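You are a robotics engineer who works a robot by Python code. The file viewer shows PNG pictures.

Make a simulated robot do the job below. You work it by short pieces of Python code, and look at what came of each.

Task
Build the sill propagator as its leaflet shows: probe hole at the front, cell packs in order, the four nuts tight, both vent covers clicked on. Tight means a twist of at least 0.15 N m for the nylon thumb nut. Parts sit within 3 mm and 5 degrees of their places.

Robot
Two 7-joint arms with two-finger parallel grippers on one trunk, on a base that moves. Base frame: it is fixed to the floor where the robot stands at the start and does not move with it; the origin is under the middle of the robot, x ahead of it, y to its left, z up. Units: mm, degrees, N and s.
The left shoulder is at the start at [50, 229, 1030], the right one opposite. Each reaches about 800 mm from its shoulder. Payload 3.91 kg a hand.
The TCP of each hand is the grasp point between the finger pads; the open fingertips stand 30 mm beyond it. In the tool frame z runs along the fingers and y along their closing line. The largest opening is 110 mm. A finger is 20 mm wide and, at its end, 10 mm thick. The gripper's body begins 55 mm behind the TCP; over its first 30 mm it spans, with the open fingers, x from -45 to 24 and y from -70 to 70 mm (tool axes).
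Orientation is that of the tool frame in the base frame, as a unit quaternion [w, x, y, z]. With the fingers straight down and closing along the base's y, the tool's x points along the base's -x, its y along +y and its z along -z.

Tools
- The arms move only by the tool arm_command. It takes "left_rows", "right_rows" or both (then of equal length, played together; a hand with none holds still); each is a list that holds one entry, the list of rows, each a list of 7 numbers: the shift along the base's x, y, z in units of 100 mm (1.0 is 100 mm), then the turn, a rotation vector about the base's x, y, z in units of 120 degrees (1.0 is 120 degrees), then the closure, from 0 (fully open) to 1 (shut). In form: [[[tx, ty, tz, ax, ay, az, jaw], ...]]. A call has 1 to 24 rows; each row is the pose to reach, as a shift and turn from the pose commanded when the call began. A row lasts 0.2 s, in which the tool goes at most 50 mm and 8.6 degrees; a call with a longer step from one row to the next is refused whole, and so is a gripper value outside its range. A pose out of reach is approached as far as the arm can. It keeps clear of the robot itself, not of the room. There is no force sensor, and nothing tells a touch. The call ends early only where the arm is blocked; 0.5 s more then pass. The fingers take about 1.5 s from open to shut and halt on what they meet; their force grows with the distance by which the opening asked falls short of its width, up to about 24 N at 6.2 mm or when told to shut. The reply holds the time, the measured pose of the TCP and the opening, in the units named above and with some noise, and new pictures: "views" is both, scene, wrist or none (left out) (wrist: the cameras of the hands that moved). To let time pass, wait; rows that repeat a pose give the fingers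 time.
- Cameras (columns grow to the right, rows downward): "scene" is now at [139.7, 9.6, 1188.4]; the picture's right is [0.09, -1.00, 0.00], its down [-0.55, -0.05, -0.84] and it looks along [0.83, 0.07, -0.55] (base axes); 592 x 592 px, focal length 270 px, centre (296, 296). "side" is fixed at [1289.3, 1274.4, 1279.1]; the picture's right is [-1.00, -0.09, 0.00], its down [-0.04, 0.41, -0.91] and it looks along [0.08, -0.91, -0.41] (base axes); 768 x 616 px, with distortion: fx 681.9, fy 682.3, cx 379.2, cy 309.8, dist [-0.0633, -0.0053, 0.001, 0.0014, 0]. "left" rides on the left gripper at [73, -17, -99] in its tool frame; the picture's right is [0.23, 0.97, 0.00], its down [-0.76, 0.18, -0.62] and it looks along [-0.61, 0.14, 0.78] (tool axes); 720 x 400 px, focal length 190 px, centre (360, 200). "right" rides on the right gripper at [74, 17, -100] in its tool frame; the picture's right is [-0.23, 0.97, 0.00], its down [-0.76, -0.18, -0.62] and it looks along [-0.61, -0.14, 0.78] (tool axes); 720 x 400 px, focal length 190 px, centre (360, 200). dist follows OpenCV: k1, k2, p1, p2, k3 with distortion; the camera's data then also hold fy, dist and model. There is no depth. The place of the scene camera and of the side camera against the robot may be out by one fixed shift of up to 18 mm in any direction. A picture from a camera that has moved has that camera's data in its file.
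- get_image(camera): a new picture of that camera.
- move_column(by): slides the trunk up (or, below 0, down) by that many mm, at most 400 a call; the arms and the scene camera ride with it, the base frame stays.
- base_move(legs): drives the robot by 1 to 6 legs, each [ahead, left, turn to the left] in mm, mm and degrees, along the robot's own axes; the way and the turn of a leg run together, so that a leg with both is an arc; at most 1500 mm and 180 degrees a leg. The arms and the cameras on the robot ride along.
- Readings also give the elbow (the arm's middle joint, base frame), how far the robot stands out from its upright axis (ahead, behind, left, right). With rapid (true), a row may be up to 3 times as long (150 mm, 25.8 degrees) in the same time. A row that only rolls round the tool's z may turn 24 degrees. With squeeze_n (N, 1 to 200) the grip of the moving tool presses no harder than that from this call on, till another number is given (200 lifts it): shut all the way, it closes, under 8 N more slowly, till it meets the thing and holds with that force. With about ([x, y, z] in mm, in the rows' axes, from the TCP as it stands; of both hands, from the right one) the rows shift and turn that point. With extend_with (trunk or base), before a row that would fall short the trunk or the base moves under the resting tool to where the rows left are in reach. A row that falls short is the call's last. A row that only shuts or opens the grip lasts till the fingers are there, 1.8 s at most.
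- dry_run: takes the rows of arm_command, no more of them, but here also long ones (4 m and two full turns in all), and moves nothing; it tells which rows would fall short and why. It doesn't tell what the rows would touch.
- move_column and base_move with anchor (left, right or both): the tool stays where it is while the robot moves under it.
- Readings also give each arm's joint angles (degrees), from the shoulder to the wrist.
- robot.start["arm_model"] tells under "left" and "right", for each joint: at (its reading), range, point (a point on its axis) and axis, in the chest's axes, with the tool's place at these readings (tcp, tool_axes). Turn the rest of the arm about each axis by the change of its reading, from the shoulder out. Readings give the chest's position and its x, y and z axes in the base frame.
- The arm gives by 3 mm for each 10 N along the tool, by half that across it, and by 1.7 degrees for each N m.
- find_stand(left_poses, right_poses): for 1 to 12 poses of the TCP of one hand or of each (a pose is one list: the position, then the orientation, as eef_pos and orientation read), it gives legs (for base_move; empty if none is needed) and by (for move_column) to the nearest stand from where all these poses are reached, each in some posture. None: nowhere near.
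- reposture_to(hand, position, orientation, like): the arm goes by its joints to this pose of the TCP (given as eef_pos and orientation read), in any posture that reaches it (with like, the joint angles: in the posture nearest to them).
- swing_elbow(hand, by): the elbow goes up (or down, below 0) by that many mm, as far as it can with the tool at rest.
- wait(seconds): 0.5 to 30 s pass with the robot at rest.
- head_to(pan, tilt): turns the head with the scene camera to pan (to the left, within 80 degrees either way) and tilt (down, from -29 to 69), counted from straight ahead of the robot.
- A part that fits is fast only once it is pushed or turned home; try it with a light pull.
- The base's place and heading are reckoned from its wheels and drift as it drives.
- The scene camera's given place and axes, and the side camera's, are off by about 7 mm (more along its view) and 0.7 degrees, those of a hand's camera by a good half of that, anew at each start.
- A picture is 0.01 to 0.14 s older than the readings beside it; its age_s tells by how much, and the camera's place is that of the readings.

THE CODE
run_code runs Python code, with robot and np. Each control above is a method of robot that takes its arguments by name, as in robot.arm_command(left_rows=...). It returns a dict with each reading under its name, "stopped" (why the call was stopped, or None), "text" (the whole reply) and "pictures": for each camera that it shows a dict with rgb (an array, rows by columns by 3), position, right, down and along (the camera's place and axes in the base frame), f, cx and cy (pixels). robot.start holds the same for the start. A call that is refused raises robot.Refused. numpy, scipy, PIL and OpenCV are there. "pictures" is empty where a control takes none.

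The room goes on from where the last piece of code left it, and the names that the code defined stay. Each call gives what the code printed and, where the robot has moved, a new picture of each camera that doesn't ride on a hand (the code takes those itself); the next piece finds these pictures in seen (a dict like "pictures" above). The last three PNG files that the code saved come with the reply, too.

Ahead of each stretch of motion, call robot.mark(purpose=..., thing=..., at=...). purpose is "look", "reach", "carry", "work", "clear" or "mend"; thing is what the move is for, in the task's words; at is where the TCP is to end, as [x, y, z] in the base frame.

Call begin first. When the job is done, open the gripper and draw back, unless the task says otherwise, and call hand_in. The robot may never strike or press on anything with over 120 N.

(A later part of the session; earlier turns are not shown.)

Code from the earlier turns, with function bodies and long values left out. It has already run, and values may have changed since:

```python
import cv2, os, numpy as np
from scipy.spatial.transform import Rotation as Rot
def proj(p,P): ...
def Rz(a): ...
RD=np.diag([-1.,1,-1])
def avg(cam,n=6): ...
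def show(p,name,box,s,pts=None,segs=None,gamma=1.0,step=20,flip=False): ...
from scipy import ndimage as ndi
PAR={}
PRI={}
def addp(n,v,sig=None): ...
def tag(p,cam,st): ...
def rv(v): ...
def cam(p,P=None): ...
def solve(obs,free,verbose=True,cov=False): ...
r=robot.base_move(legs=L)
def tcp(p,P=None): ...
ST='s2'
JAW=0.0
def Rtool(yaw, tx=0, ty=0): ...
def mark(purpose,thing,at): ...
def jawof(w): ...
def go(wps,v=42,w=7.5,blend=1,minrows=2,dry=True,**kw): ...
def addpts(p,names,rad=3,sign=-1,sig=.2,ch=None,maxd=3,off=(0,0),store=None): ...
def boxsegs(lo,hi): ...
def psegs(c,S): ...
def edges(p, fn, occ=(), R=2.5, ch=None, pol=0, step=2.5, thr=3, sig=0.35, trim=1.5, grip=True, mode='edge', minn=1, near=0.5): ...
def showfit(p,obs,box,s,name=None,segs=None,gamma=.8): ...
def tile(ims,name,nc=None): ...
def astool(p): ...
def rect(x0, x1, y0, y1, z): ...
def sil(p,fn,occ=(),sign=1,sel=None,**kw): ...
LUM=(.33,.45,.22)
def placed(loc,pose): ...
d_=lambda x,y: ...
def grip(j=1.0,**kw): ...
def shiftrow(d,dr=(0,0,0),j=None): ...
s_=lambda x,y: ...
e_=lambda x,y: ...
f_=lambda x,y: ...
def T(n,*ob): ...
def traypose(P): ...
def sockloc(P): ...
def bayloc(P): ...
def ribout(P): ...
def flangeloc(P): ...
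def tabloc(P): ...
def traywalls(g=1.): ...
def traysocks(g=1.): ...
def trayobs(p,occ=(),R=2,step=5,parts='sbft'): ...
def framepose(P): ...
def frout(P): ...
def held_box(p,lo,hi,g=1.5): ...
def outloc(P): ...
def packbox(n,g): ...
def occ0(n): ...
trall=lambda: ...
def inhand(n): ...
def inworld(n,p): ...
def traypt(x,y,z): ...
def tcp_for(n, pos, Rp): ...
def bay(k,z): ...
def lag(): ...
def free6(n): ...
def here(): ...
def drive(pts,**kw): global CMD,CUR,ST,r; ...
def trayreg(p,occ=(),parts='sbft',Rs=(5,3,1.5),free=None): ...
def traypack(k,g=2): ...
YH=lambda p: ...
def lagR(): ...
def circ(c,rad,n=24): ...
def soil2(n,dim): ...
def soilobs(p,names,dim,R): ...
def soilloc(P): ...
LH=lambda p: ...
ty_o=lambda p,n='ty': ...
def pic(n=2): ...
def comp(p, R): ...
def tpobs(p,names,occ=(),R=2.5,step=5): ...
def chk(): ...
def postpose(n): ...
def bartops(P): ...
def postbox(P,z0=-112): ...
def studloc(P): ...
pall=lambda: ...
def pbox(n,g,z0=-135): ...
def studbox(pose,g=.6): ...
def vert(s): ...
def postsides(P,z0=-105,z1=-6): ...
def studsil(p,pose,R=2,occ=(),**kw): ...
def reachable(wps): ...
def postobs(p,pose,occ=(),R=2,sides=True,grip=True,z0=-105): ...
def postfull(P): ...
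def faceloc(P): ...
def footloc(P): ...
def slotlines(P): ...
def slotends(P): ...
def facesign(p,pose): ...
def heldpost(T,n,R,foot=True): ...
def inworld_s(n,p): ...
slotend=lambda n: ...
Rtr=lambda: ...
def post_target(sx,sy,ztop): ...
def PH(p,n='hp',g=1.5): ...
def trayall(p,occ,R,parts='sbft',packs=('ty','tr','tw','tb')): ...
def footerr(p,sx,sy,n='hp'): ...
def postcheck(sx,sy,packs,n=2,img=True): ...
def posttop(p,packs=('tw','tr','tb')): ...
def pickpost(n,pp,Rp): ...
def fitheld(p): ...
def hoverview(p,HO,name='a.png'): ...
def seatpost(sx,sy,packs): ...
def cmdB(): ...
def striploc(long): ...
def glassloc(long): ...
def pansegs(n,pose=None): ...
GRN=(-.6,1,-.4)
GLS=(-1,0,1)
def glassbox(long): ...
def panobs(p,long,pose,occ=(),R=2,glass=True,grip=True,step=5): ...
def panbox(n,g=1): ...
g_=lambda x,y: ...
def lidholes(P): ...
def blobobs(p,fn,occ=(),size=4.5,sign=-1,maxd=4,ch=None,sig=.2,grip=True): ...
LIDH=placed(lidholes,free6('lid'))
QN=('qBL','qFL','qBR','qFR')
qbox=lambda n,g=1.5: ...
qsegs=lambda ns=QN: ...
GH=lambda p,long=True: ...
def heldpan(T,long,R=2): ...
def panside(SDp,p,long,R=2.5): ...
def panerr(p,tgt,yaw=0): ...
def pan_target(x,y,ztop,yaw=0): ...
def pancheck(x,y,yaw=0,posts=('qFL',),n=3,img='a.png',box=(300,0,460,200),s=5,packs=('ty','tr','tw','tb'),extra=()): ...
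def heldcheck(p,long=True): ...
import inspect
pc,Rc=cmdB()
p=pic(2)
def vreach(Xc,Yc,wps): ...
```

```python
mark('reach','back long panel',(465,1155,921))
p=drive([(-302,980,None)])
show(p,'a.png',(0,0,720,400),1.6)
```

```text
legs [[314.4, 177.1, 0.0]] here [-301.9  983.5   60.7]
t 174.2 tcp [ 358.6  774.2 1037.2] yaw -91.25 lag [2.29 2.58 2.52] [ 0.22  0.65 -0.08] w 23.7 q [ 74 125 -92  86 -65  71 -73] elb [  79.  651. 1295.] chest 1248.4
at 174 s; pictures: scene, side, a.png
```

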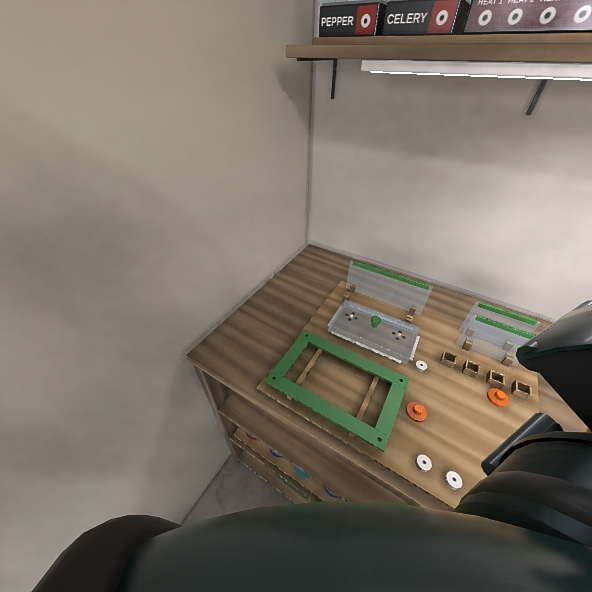

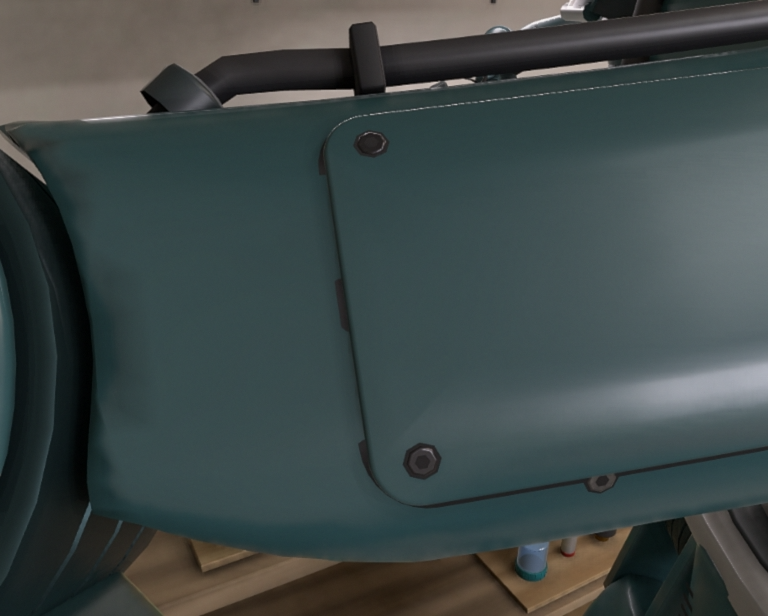

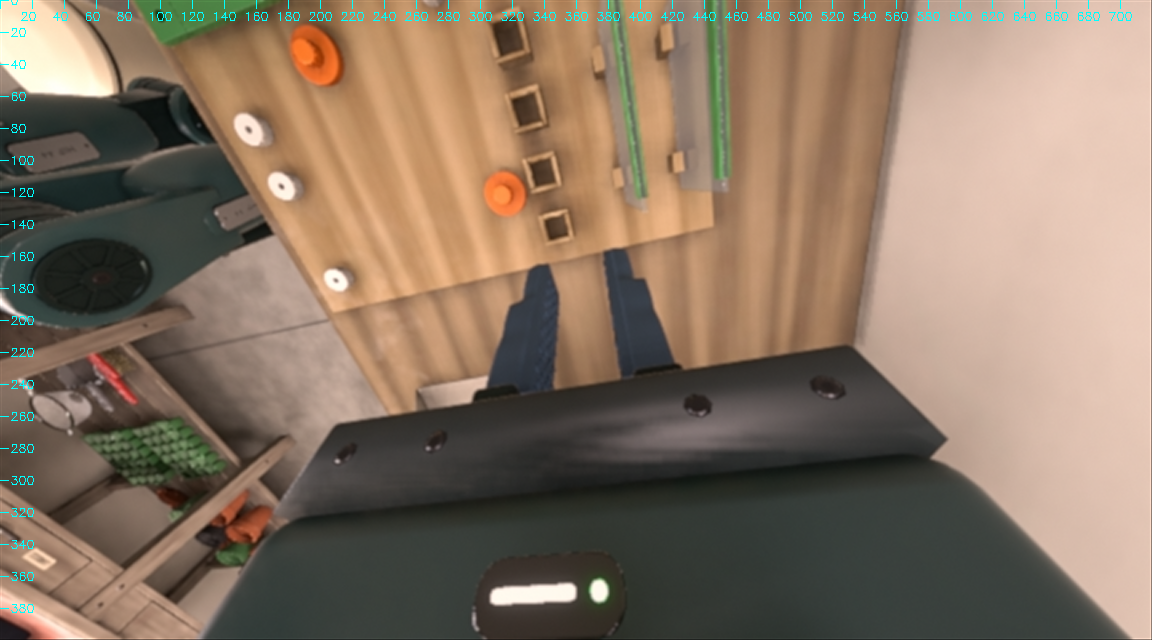

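```python
import types
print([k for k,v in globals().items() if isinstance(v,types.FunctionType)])
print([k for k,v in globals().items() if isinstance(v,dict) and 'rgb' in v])
H7=p
ob=addpts(H7,['n1','n2','n3'],rad=3,maxd=6)
for Rr in (4,2):
    o=ob+panobs(H7,False,free6('SF'),R=Rr)+panobs(H7,False,free6('SB'),R=Rr)
    solve(o,[ST],verbose=(Rr==2))
showfit(H7,o,(130,0,480,200),4,'a.png',segs=np.concatenate([pansegs('SF'),pansegs('SB')]))
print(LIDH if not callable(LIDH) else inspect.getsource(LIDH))
```

```text
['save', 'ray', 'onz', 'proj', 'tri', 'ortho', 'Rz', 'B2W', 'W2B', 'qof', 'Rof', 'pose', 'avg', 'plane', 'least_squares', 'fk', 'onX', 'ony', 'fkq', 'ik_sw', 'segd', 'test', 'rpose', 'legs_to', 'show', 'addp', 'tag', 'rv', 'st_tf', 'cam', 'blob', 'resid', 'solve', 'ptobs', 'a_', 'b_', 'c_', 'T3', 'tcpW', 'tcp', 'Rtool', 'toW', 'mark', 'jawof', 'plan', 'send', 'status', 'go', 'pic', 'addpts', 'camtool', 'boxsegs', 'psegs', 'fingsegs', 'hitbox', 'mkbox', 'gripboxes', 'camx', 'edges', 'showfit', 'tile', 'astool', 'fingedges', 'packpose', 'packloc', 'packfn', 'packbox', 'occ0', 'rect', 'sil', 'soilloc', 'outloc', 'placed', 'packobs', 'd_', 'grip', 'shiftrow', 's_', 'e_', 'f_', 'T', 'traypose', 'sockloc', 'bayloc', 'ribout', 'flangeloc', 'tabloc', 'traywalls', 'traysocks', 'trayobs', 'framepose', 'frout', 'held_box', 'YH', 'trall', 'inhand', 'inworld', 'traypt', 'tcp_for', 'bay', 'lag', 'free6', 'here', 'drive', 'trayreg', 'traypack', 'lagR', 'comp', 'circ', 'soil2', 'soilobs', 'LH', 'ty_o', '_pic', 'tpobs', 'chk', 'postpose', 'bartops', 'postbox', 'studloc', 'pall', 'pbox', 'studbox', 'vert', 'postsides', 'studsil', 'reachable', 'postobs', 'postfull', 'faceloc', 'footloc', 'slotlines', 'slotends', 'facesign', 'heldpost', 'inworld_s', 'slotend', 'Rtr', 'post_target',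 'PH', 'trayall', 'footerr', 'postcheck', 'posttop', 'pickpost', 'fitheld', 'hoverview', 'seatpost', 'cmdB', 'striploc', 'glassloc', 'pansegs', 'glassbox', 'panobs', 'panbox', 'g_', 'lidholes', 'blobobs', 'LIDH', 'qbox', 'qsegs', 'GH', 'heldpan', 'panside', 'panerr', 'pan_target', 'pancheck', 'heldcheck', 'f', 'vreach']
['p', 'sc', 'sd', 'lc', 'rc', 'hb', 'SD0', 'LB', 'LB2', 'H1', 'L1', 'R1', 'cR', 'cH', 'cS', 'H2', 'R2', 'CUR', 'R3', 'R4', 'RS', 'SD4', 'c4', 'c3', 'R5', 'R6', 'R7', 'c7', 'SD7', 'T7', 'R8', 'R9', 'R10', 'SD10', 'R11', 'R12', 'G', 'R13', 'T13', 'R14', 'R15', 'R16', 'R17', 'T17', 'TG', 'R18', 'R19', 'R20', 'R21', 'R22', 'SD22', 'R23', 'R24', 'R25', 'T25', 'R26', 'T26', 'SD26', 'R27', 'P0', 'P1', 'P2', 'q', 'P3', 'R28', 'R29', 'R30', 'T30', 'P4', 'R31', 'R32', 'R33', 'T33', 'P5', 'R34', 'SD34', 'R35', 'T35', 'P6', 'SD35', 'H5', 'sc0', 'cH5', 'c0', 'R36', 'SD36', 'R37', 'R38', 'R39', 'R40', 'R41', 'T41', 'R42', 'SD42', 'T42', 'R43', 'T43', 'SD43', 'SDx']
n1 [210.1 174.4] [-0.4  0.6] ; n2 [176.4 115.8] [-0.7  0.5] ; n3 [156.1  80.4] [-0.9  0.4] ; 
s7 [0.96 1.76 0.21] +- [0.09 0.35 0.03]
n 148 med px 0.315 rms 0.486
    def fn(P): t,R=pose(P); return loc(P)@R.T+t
at 174 s; pictures: a.png
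```

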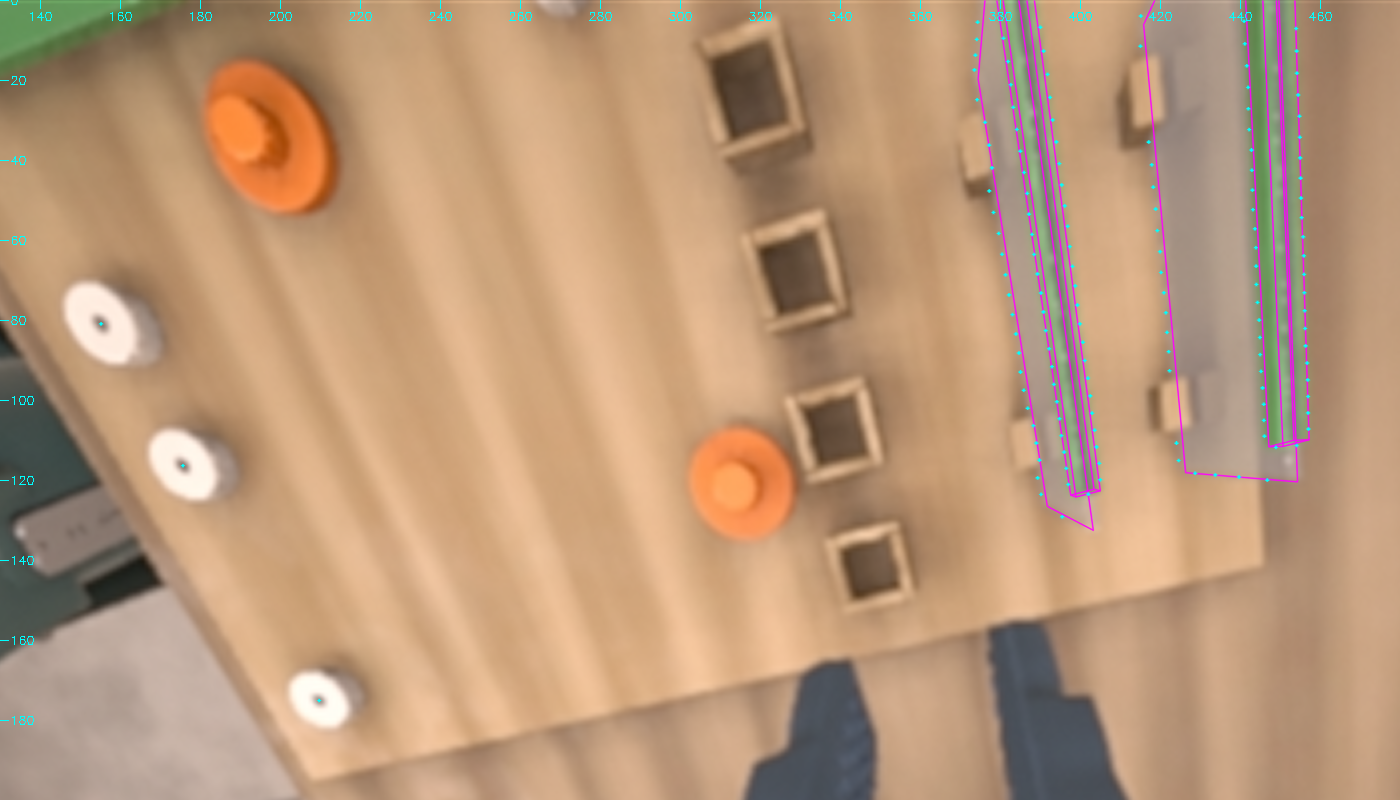

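```python
Rg=Rtool(-90.57,14)
pt,Rt=comp((464.8,1155.5,958),Rg)
go([(pt+[-8,-50,35],Rt,None),(pt,Rt,None,30)])
H8=pic(3)
show(H8,'a.png',(0,0,720,400),1.8,segs=psegs(cam(H8),pansegs('LB')),pts=[(proj(cam(H8),LIDH(PAR)),(0,255,255))]);
```

```text
t 177.7 tcp [ 466.1 1156.7  958.6] yaw -90.66 lag [3.56 3.75 3.16] [ 0.42  0.63 -0.19] w 23.7 q [ 72  60 -80  42 -80  70 -51] elb [ 228.  930. 1203.] chest 1252.2
at 178 s; pictures: scene, side, a.png
```

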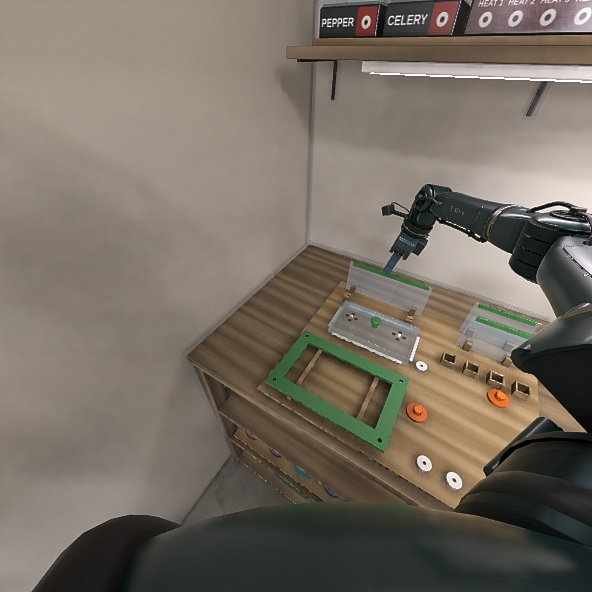

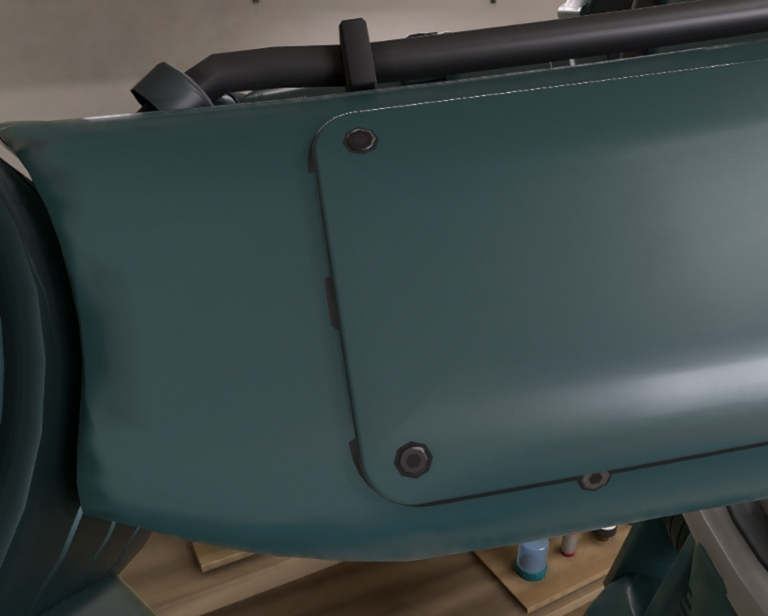

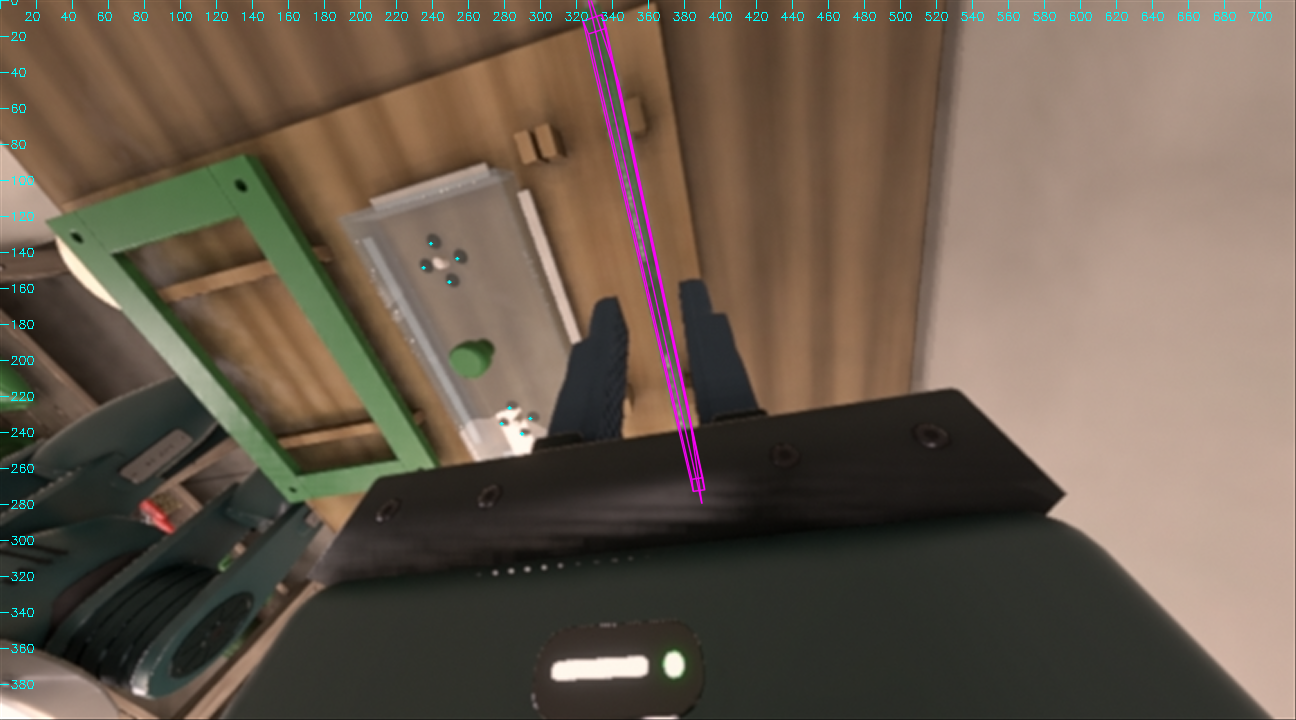

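```python
FH=lambda P:np.array([P[n] for n in ('hFR','hBR','hFL','hBL')])
def boardobs(p,Rr=2,lid=True,frame=True,occ=()):
    o=[]
    if lid: o+=blobobs(p,LIDH,occ,size=3.5,maxd=3)
    if frame: o+=blobobs(p,FH,occ,size=4,maxd=3)+sil(p,placed(frout,framepose),occ,R=Rr,ch=GRN,step=6,thr=2,sig=.5)
    return o
for Rr in (3,1.5):
    o=boardobs(H8,Rr,occ=[panbox('LB')]); solve(o,[H8['jit']],verbose=(Rr<2))
addp('LB',[466.91,1156.5,915.3,0.05,1.6,-0.57],[1,2,.5,.1,.3,.15])
for Rr in (3,1.5):
    o2=panobs(H8,True,free6('LB'),R=Rr,glass=False,step=4); solve(o+o2,[H8['jit'],'LB'],verbose=(Rr<2))
print(tcp(H8)[0])
a=showfit(H8,o+o2,(200,0,440,280),3.2,None)
b=show(H8,None,(300,0,380,90),9)
tile([a,b],'a.png')
```

```text
j61 [-3.4  -1.14 -0.88  0.15 -0.03  0.11] +- [0.22 0.34 0.68 0.06 0.07 0.04]
n 95 med px 0.242 rms 0.42
j61 [-3.43 -1.13 -0.93  0.16 -0.03  0.11] +- [0.22 0.34 0.66 0.06 0.07 0.04]
LB [ 467.55 1156.47  915.29    0.05    1.6    -0.67] +- [0.27 2.   0.5  0.1  0.3  0.09]
n 113 med px 0.236 rms 0.403
[ 462.6 1155.5  957.7]
at 178 s; pictures: a.png
```

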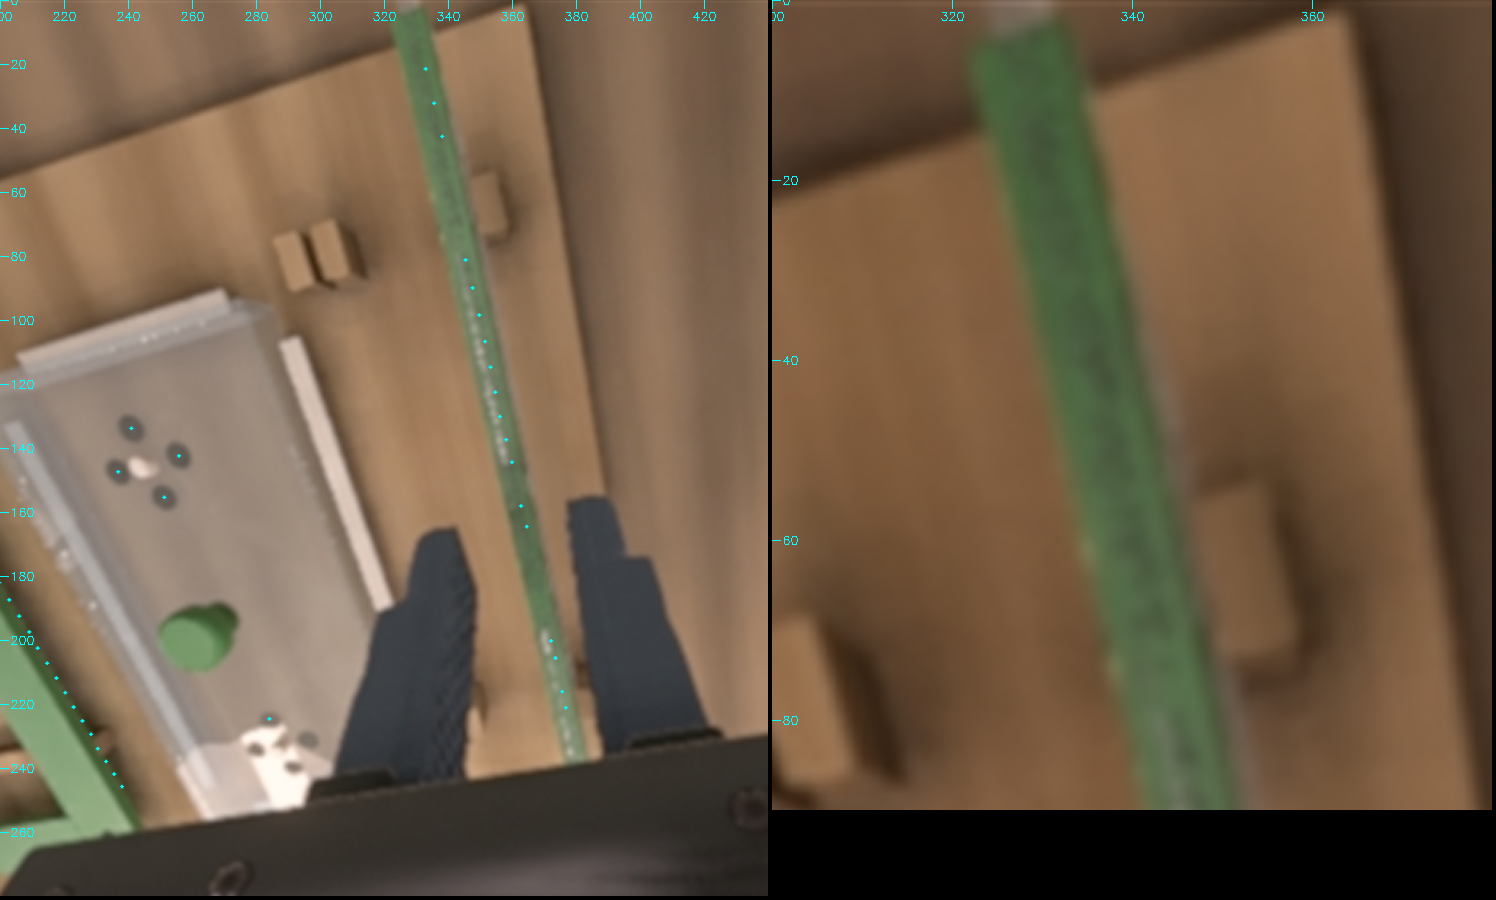

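```python
addp('LB',[463.6,1156.5,915.3,0.05,1.6,-0.57],[3,3,.5,.1,.3,.3])
def striptop(long):
    def f(P): g=P['gd']; l=g[1] if long else g[3]; return rect(-g[4],g[4],-l,l,0)
    return f
for Rr in (3,2,1.5):
    o2=edges(H8,placed(striptop(True),free6('LB')),R=Rr,ch=GRN,pol=1,step=4,thr=2,sig=.4,trim=1); solve(o+o2,[H8['jit'],'LB'],verbose=(Rr<2))
print(tcp(H8)[0],[np.bincount(k['I']) for k in o2])
a=showfit(H8,o+o2,(200,0,440,280),3.2,None)
b=showfit(H8,o2,(300,0,380,90),9,segs=placed(striptop(True),free6('LB'))(PAR))
tile([a,b],'a.png')
print(GRN,GLS,LUM)
```

```text
j61 [-3.55 -1.3  -2.09  0.18  0.09  0.08] +- [0.23 0.34 0.66 0.06 0.07 0.04]
LB [ 463.18 1156.49  915.86    0.06    1.64   -0.57] +- [0.28 3.   0.49 0.1  0.3  0.07]
n 153 med px 0.241 rms 0.381
[ 462.5 1155.4  956.5] [array([ 0, 29,  0, 29])]
(-0.6, 1, -0.4) (-1, 0, 1) (0.33, 0.45, 0.22)
at 178 s; pictures: a.png
```

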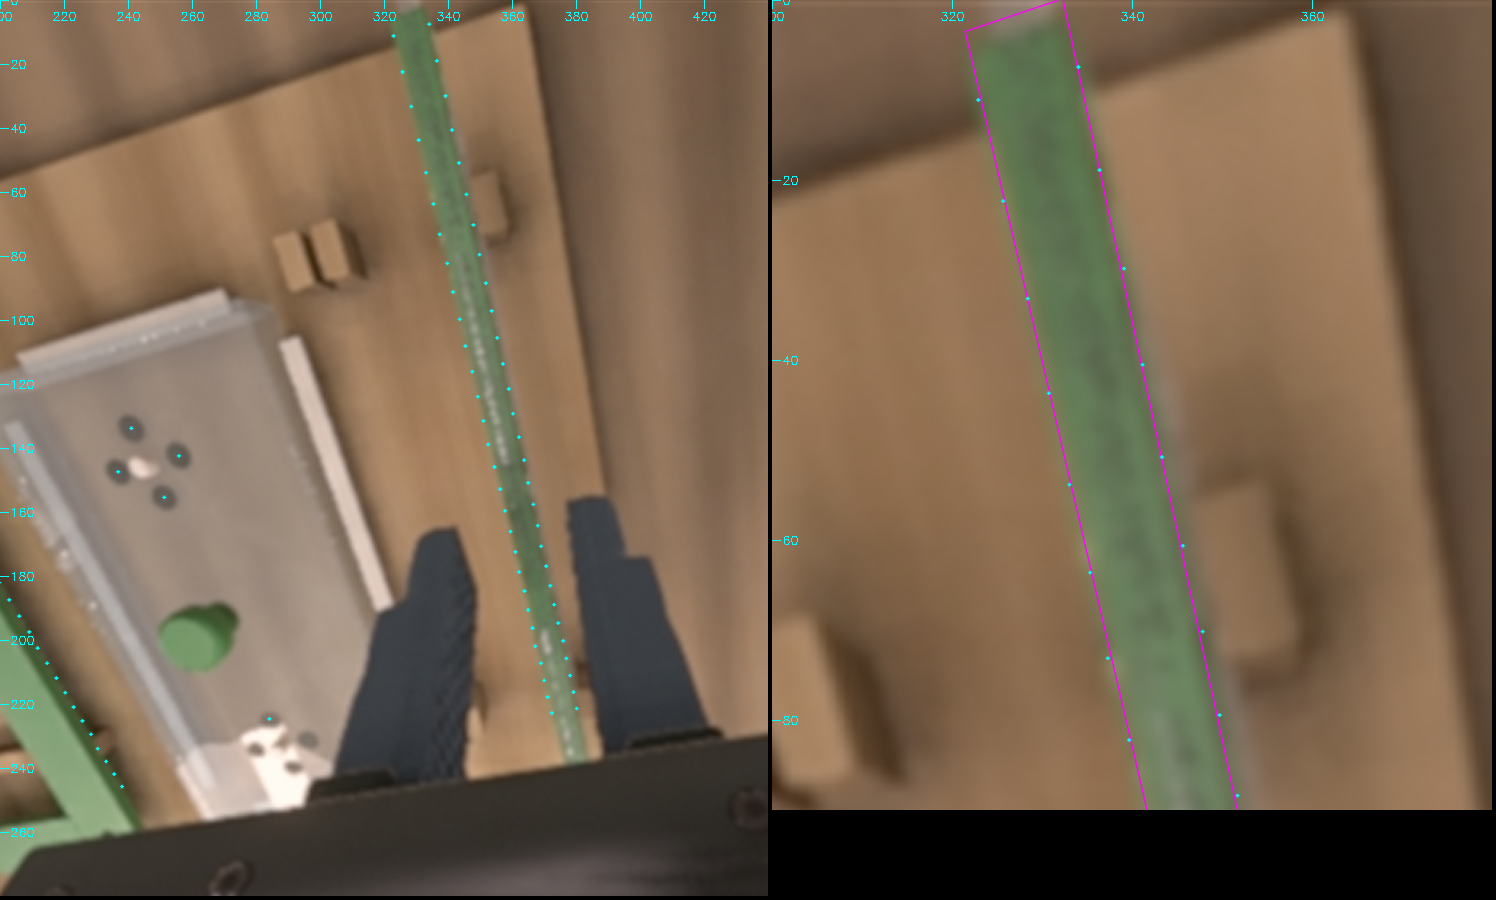

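```python
c=cam(H8); t,Rp=free6('LB')(PAR)
ys=np.arange(100,112.1,.5)
for dx in (-2,0,2):
    X=t+np.c_[np.full(len(ys),dx),ys,np.zeros(len(ys))]@Rp.T; U=proj(c,X)
    g=ndi.map_coordinates(H8['rgbf']@np.array(GRN),[U[:,1],U[:,0]],order=1,mode='nearest'); print(dx,np.round(g,0))
print(ys)
```

```text
-2 [28. 29. 30. 29. 28. 28. 28. 28. 28. 28. 30. 31. 32. 32. 32. 32. 30. 25. 15.  4. -3. -6. -7. -7. -7.]
0 [24. 25. 24. 24. 23. 22. 21. 21. 22. 24. 26. 27. 27. 26. 25. 25. 24. 19. 11.  2. -3. -6. -6. -6. -6.]
2 [30. 30. 31. 31. 30. 29. 29. 29. 29. 29. 30. 30. 30. 29. 29. 29. 28. 22. 12.  2. -4. -6. -6. -6. -6.]
[100.  100.5 101.  101.5 102.  102.5 103.  103.5 104.  104.5 105.  105.5 106.  106.5 107.  107.5 108.  108.5 109.  109.5 110.  110.5 111.  111.5 112. ]
at 178 s; pictures: none, as the robot has not moved
```

```python
PAR['LB'][1]-=0.85; LBp=PAR['LB'].copy()
pt,Rt=comp((LBp[0]-2.1,LBp[1],LBp[2]+5),Rtool(-90.57,14))
go([(pt+[0,0,15],Rt,None,25),(pt,Rt,None,18)])
grip(1.0,squeeze_n=200)
G1=pic(3)
PAR[G1['jit']][:]=PAR[H8['jit']]
for Rr in (3,1.5):
    og=boardobs(G1,Rr,occ=[panbox('LB')]); solve(og,[G1['jit']],verbose=(Rr<2))
print(tcp(G1)[0])
showfit(G1,og,(0,0,480,290),3,'a.png',segs=pansegs('LB'));
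```

```text
t 178.7 tcp [ 464.7 1155.7  923.3] yaw -90.76 lag [3.62 2.53 3.52] [ 0.35  0.42 -0.31] w 23.7 q [ 67  58 -80  38 -79  66 -53] elb [ 226.  943. 1183.] chest 1252.2
t 179.4 tcp [ 464.7 1155.7  923.2] yaw -90.77 lag [3.65 2.52 3.42] [ 0.34  0.41 -0.32] w 6.8 q [ 67  58 -80  38 -79  66 -53] elb [ 227.  941. 1182.] chest 1252.2
j62 [-4.58 -0.04 -1.44 -0.02 -0.12  0.13] +- [0.3  0.32 0.7  0.06 0.07 0.06]
n 84 med px 0.157 rms 0.315
[ 460.1 1155.7  921.8]
at 179 s; pictures: scene, side, a.png
```

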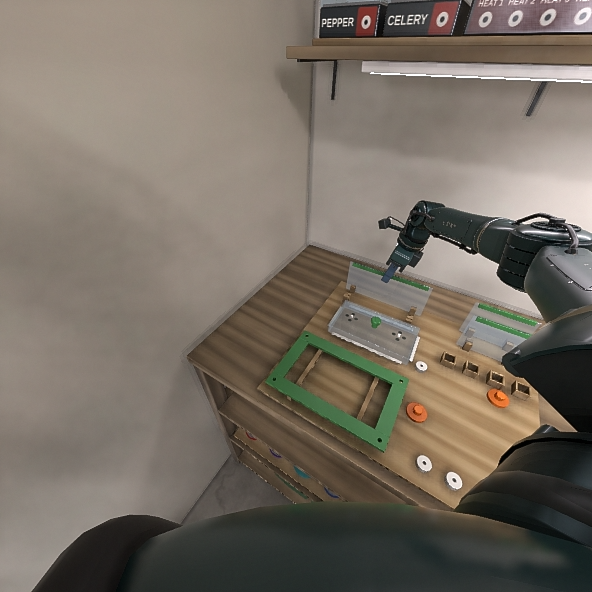

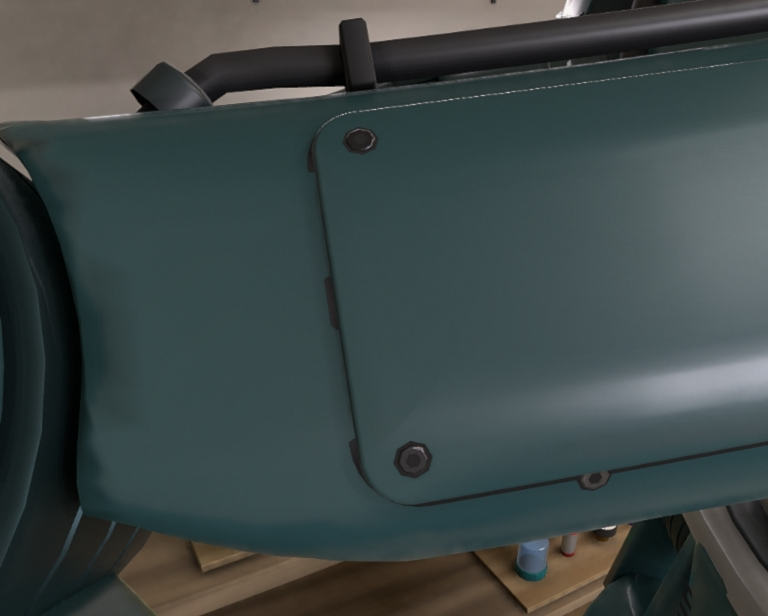

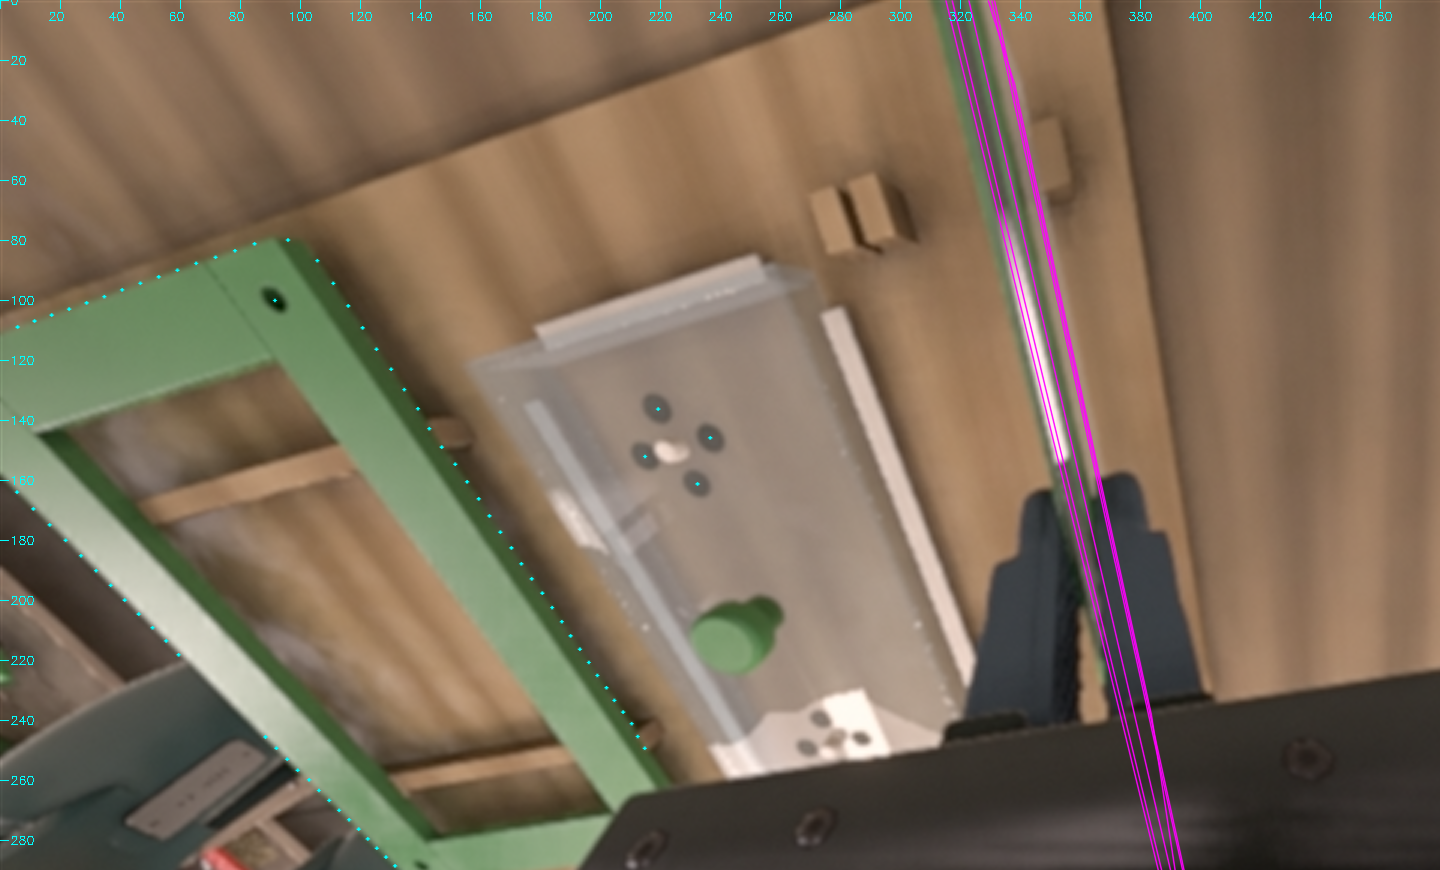

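```python
def sethg(G,tp,Rp,sig=(.7,.15,.6,.4,.4,.4)):
    t,R=tcp(G); a=R.T@(tp-t); a[1]=0.2; B=RD.T@R.T@Rp
    addp('hg',np.r_[a,np.degrees(Rot.from_matrix(B).as_rotvec())],sig); print('hg',PAR['hg'].round(2))
t,R=tcp(G1)
sethg(G1,np.array([t[0],LBp[1],LBp[2]-0.2]),Rz(-0.6)@rv([0.05,0,0]))
mark('carry','back long panel',(480,388,950))
pc,Rc=cmdB()
go([(pc+[0,0,28],Rc,None,14),(pc+[-4,-25,90],Rc,None),(pc+[-12,-300,168],Rc,None)])
G2=pic(3); TG2=astool(G2)
for Rr in (3,1.5):
    HO=heldpan(TG2,True,Rr); solve(HO,['hg'],verbose=(Rr<2))
showfit(TG2,HO,(280,0,440,280),3,'a.png');
```

```text
hg [ -1.5   0.2   6.  -11.  -10.5  89.5]
t 182.4 tcp [ 454.3  854.2 1092.1] yaw -90.73 lag [5.21 1.   4.27] [ 0.31  0.47 -0.28] w 6.7 q [ 74 104 -75  63 -74  87 -69] elb [ 166.  719. 1266.] chest 1244.8
hg [ -1.19  -0.15   5.83 -10.97 -10.82  89.51] +- [0.57 0.08 0.48 0.2  0.22 0.05]
n 119 med px 0.145 rms 0.24
at 182 s; pictures: scene, side, a.png
```

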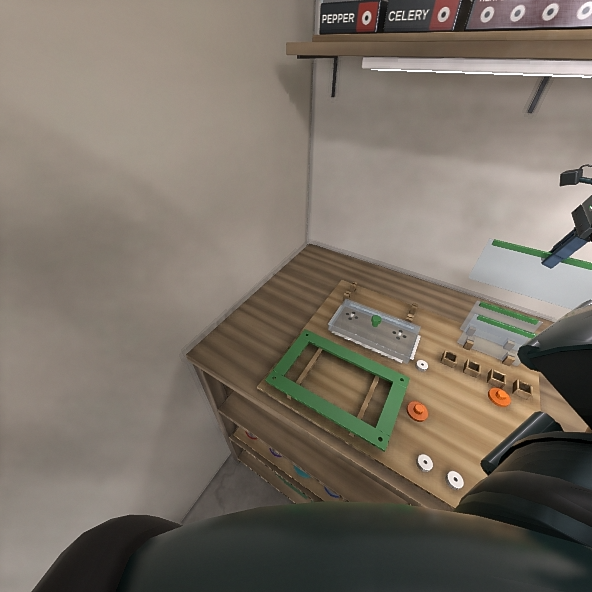

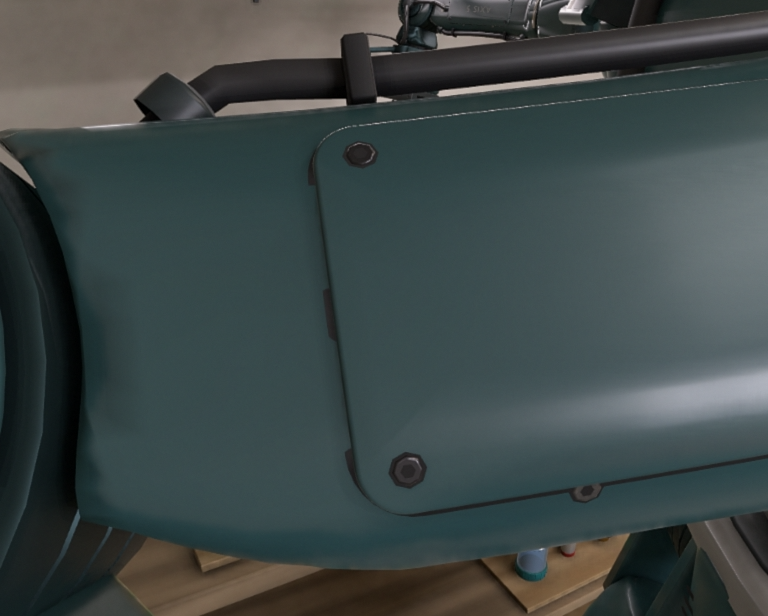

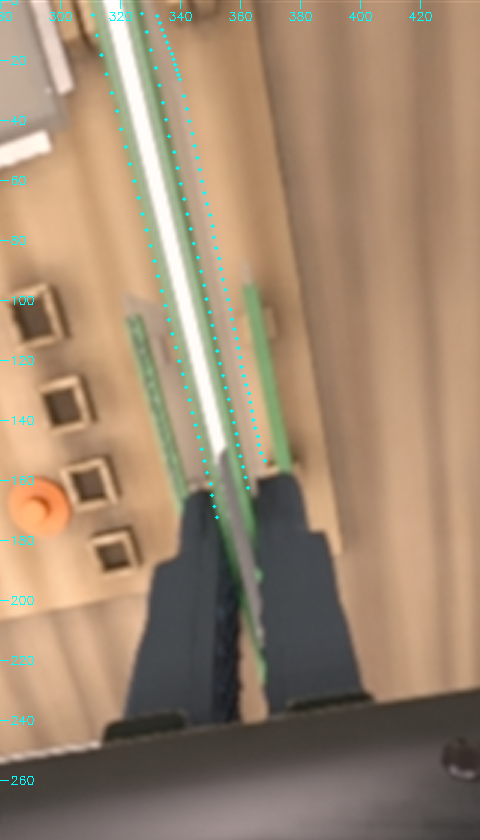

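```python
G3=drive([(-302,528,None)])
for Rr in (8,5,3,1.5):
    o=trayall(G3,GH(G3,True)+[qbox(n,3) for n in QN],Rr,parts='sft'); solve(o,[ST],verbose=(Rr<2))
showfit(G3,o,(200,0,480,260),4,'a.png',segs=np.concatenate([placed(bartops,free6(n))(PAR) for n in QN]))
print(tcp(G3)[0],here())
```

```text
legs [[-399.9, -221.6, 0.0]] here [-308.  524.   60.]
t 185.4 tcp [ 443.8  384.2 1092.5] yaw -91.28 lag [5.21 0.95 4.28] [ 0.31  0.47 -0.28] w 6.7 q [ 74 104 -75  63 -74  87 -69] elb [ 155.  257. 1267.] chest 1246.8
s8 [3.18 2.8  0.24] +- [0.15 0.79 0.06]
n 110 med px 0.237 rms 0.283
[ 444.4  385.7 1092.5] (np.float64(-307.4774872656679), np.float64(525.0219530771922), 60.04910097890473)
at 185 s; pictures: scene, side, a.png
```

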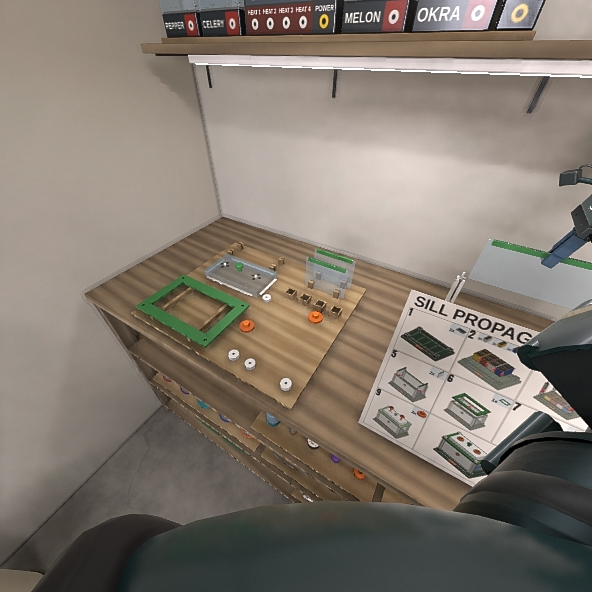

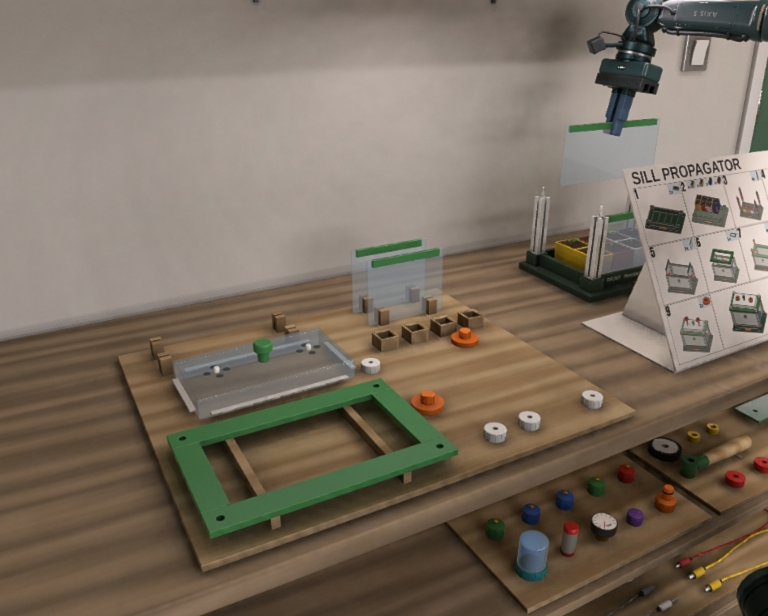

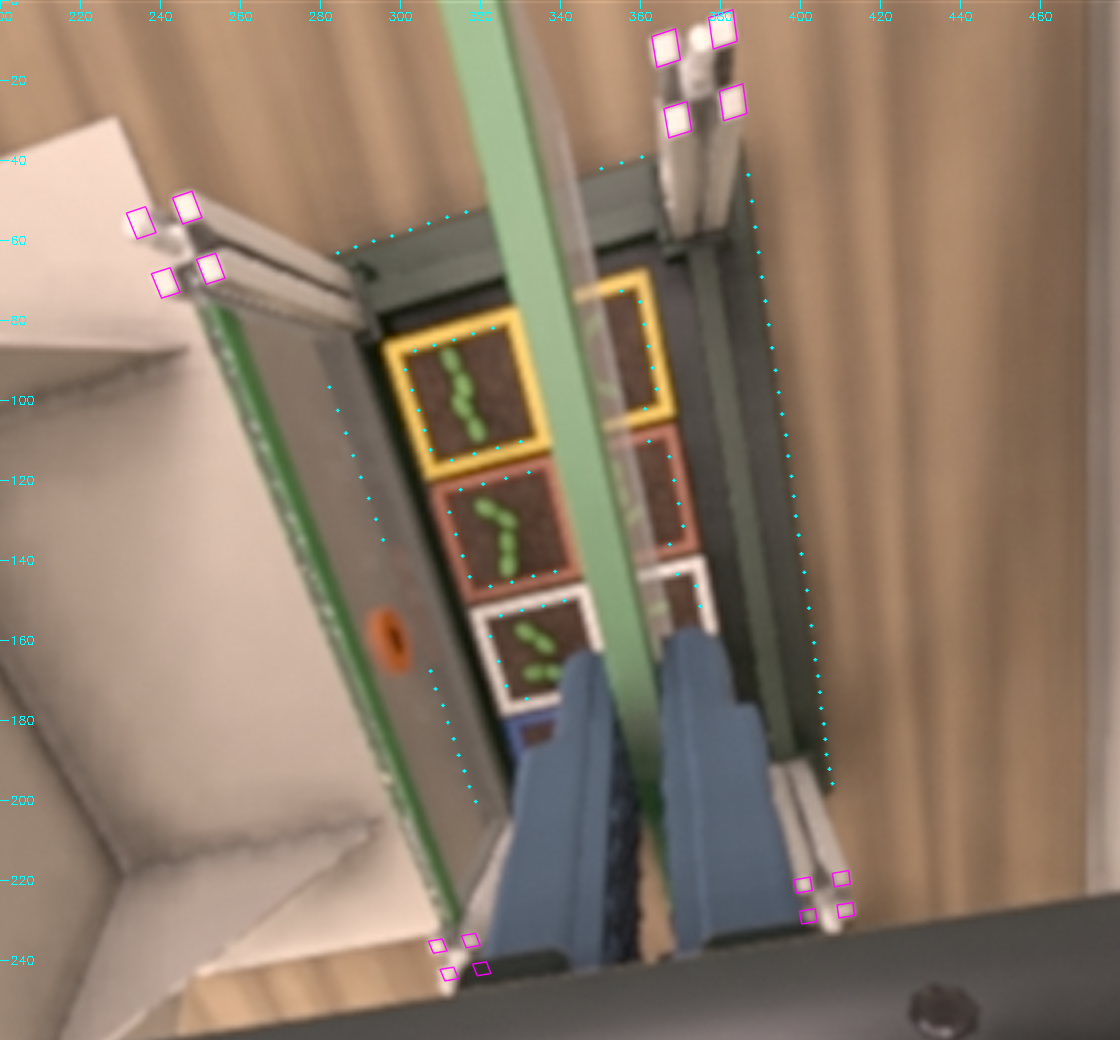

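```python
SDg=tag(avg('side',8),'side',None)
for Rr in (2,1.5):
    o=trayall(G3,GH(G3,True)+[qbox(n,3) for n in QN],Rr,parts='sft')
    o+=sum([edges(G3,placed(bartops,free6(n)),[studbox(free6(n))]+GH(G3,True),R=min(Rr,2),ch=LUM,pol=1,step=2,thr=6,sig=.3,trim=1) for n in ('qBL','qFL')],[])
    solve(o,[G3['jit']],verbose=(Rr<2))
print('so',PAR['so'],PRI['so'])
TG3=astool(G3); old=PAR['hg'].copy()
for Rr in (2.5,1.5):
    HO=heldpan(TG2,True,Rr)+heldpan(TG3,True,Rr); so=panside(SDg,G3,True,Rr); solve(HO+so,['hg','so'],verbose=(Rr<2))
showfit(SDg,so,(545,90,685,200),8,'a.png',segs=placed(glassbox(True),inworld_s('hg',G3))(PAR));
```

```text
j64 [ 1.36 -0.32 -0.1   0.06  0.2   0.06] +- [0.36 0.29 0.2  0.05 0.06 0.04]
n 154 med px 0.198 rms 0.258
so [ 0.1 -2.1 -0.5] (array([0., 0., 0.]), array([3., 3., 3.]))
hg [ -1.26  -0.2    6.64 -10.79 -10.72  89.57] +- [0.39 0.07 0.43 0.07 0.07 0.04]
so [ 2.01 -2.07 -2.59] +- [1.44 1.54 0.54]
n 316 med px 0.143 rms 0.261
at 185 s; pictures: a.png
```

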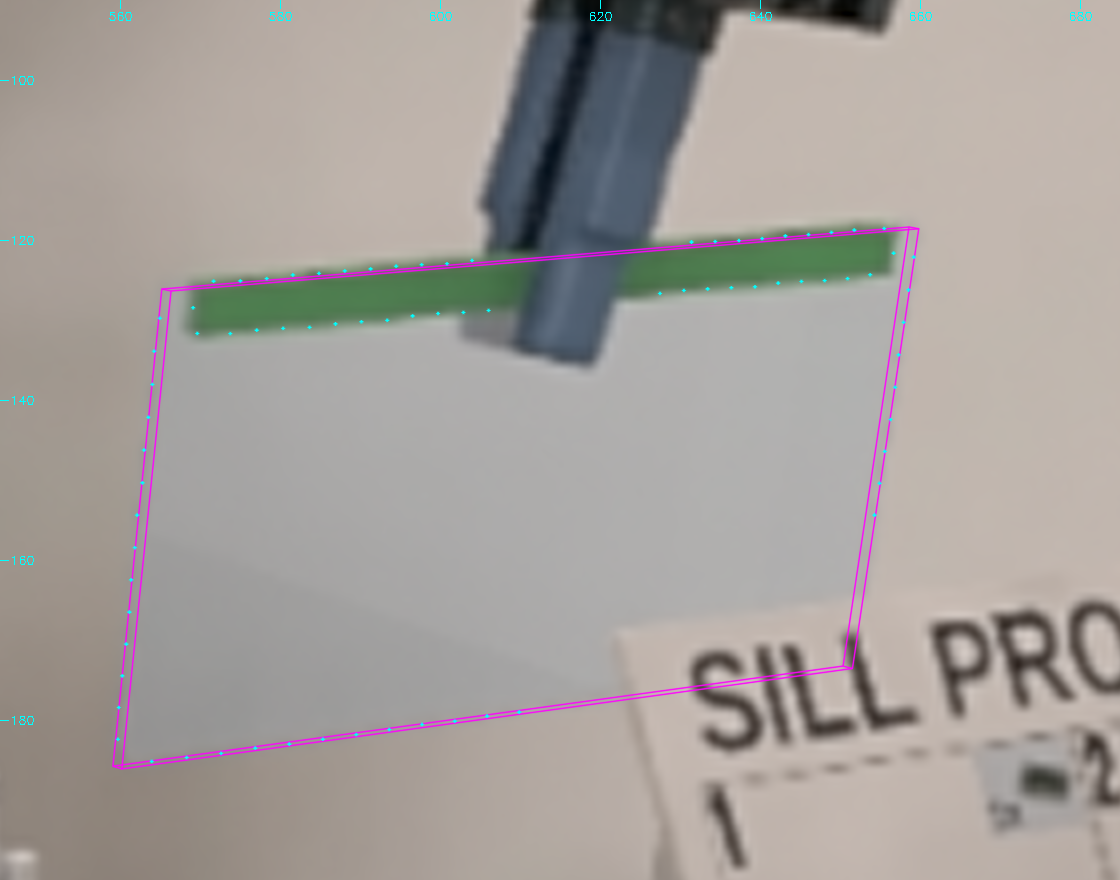

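```python
def toolpose_s(p):
    def f(P): t,R=tcp(p,P); return t+P['so'],R
    return f
fs=lambda w:np.concatenate([boxsegs((-9.6,-(w/2+10.5),5),(9.6,-(w/2+.5),29.4)),boxsegs((-9.6,(w/2+.5),5),(9.6,(w/2+10.5),29.4))])
t,R=toolpose_s(G3)(PAR)
show(SDg,'a.png',(590,95,645,145),18,segs=psegs(cam(SDg),fs(6.7)@R.T+t),gamma=.7);
```

```text
at 185 s; pictures: a.png
```

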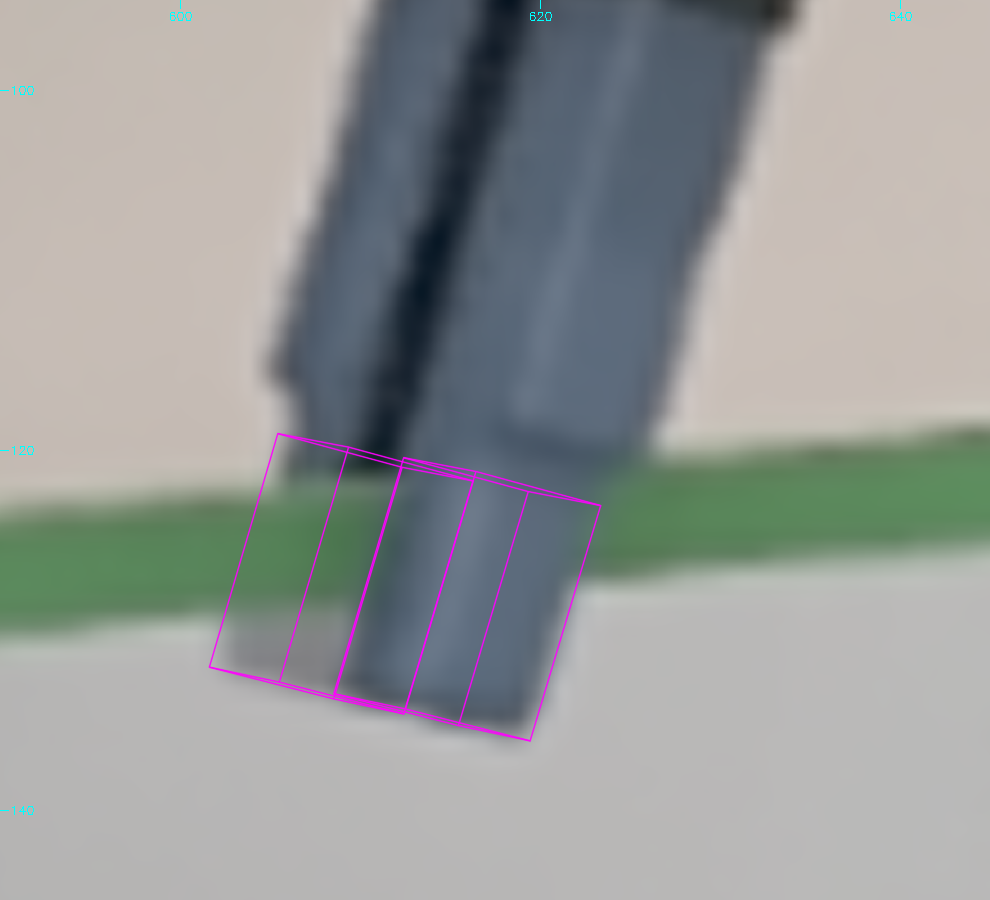

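```python
pt,Rt=comp(*pan_target(75,0,950+108.4+23))
go([(pt+[0,0,3],Rt,None,25),(pt,Rt,None,10)])
G4,e=pancheck(75,0,posts=('qBL','qFL'),box=(290,0,420,130),s=7)
heldcheck(G4)
```

```text
t 187.0 tcp [ 479.2  389.9 1086.7] yaw -91.26 lag [5.46 2.54 2.75] [ 0.45  0.61 -0.3 ] w 6.7 q [ 74  95 -71  48 -78  90 -75] elb [ 182.  292. 1257.] chest 1246.8
jit [ 0.9 -0.5 -0.   0.   0.1  0.1] n 163
near corner [-0.5  1.6 21.7] far corner [-0.5  1.6 21.4] tilt [0.1 0.1 0. ]
in-hand change [ 0.3 -0.1 -0.4  0.1  0.1 -0.1]
at 187 s; pictures: scene, side, a.png
```

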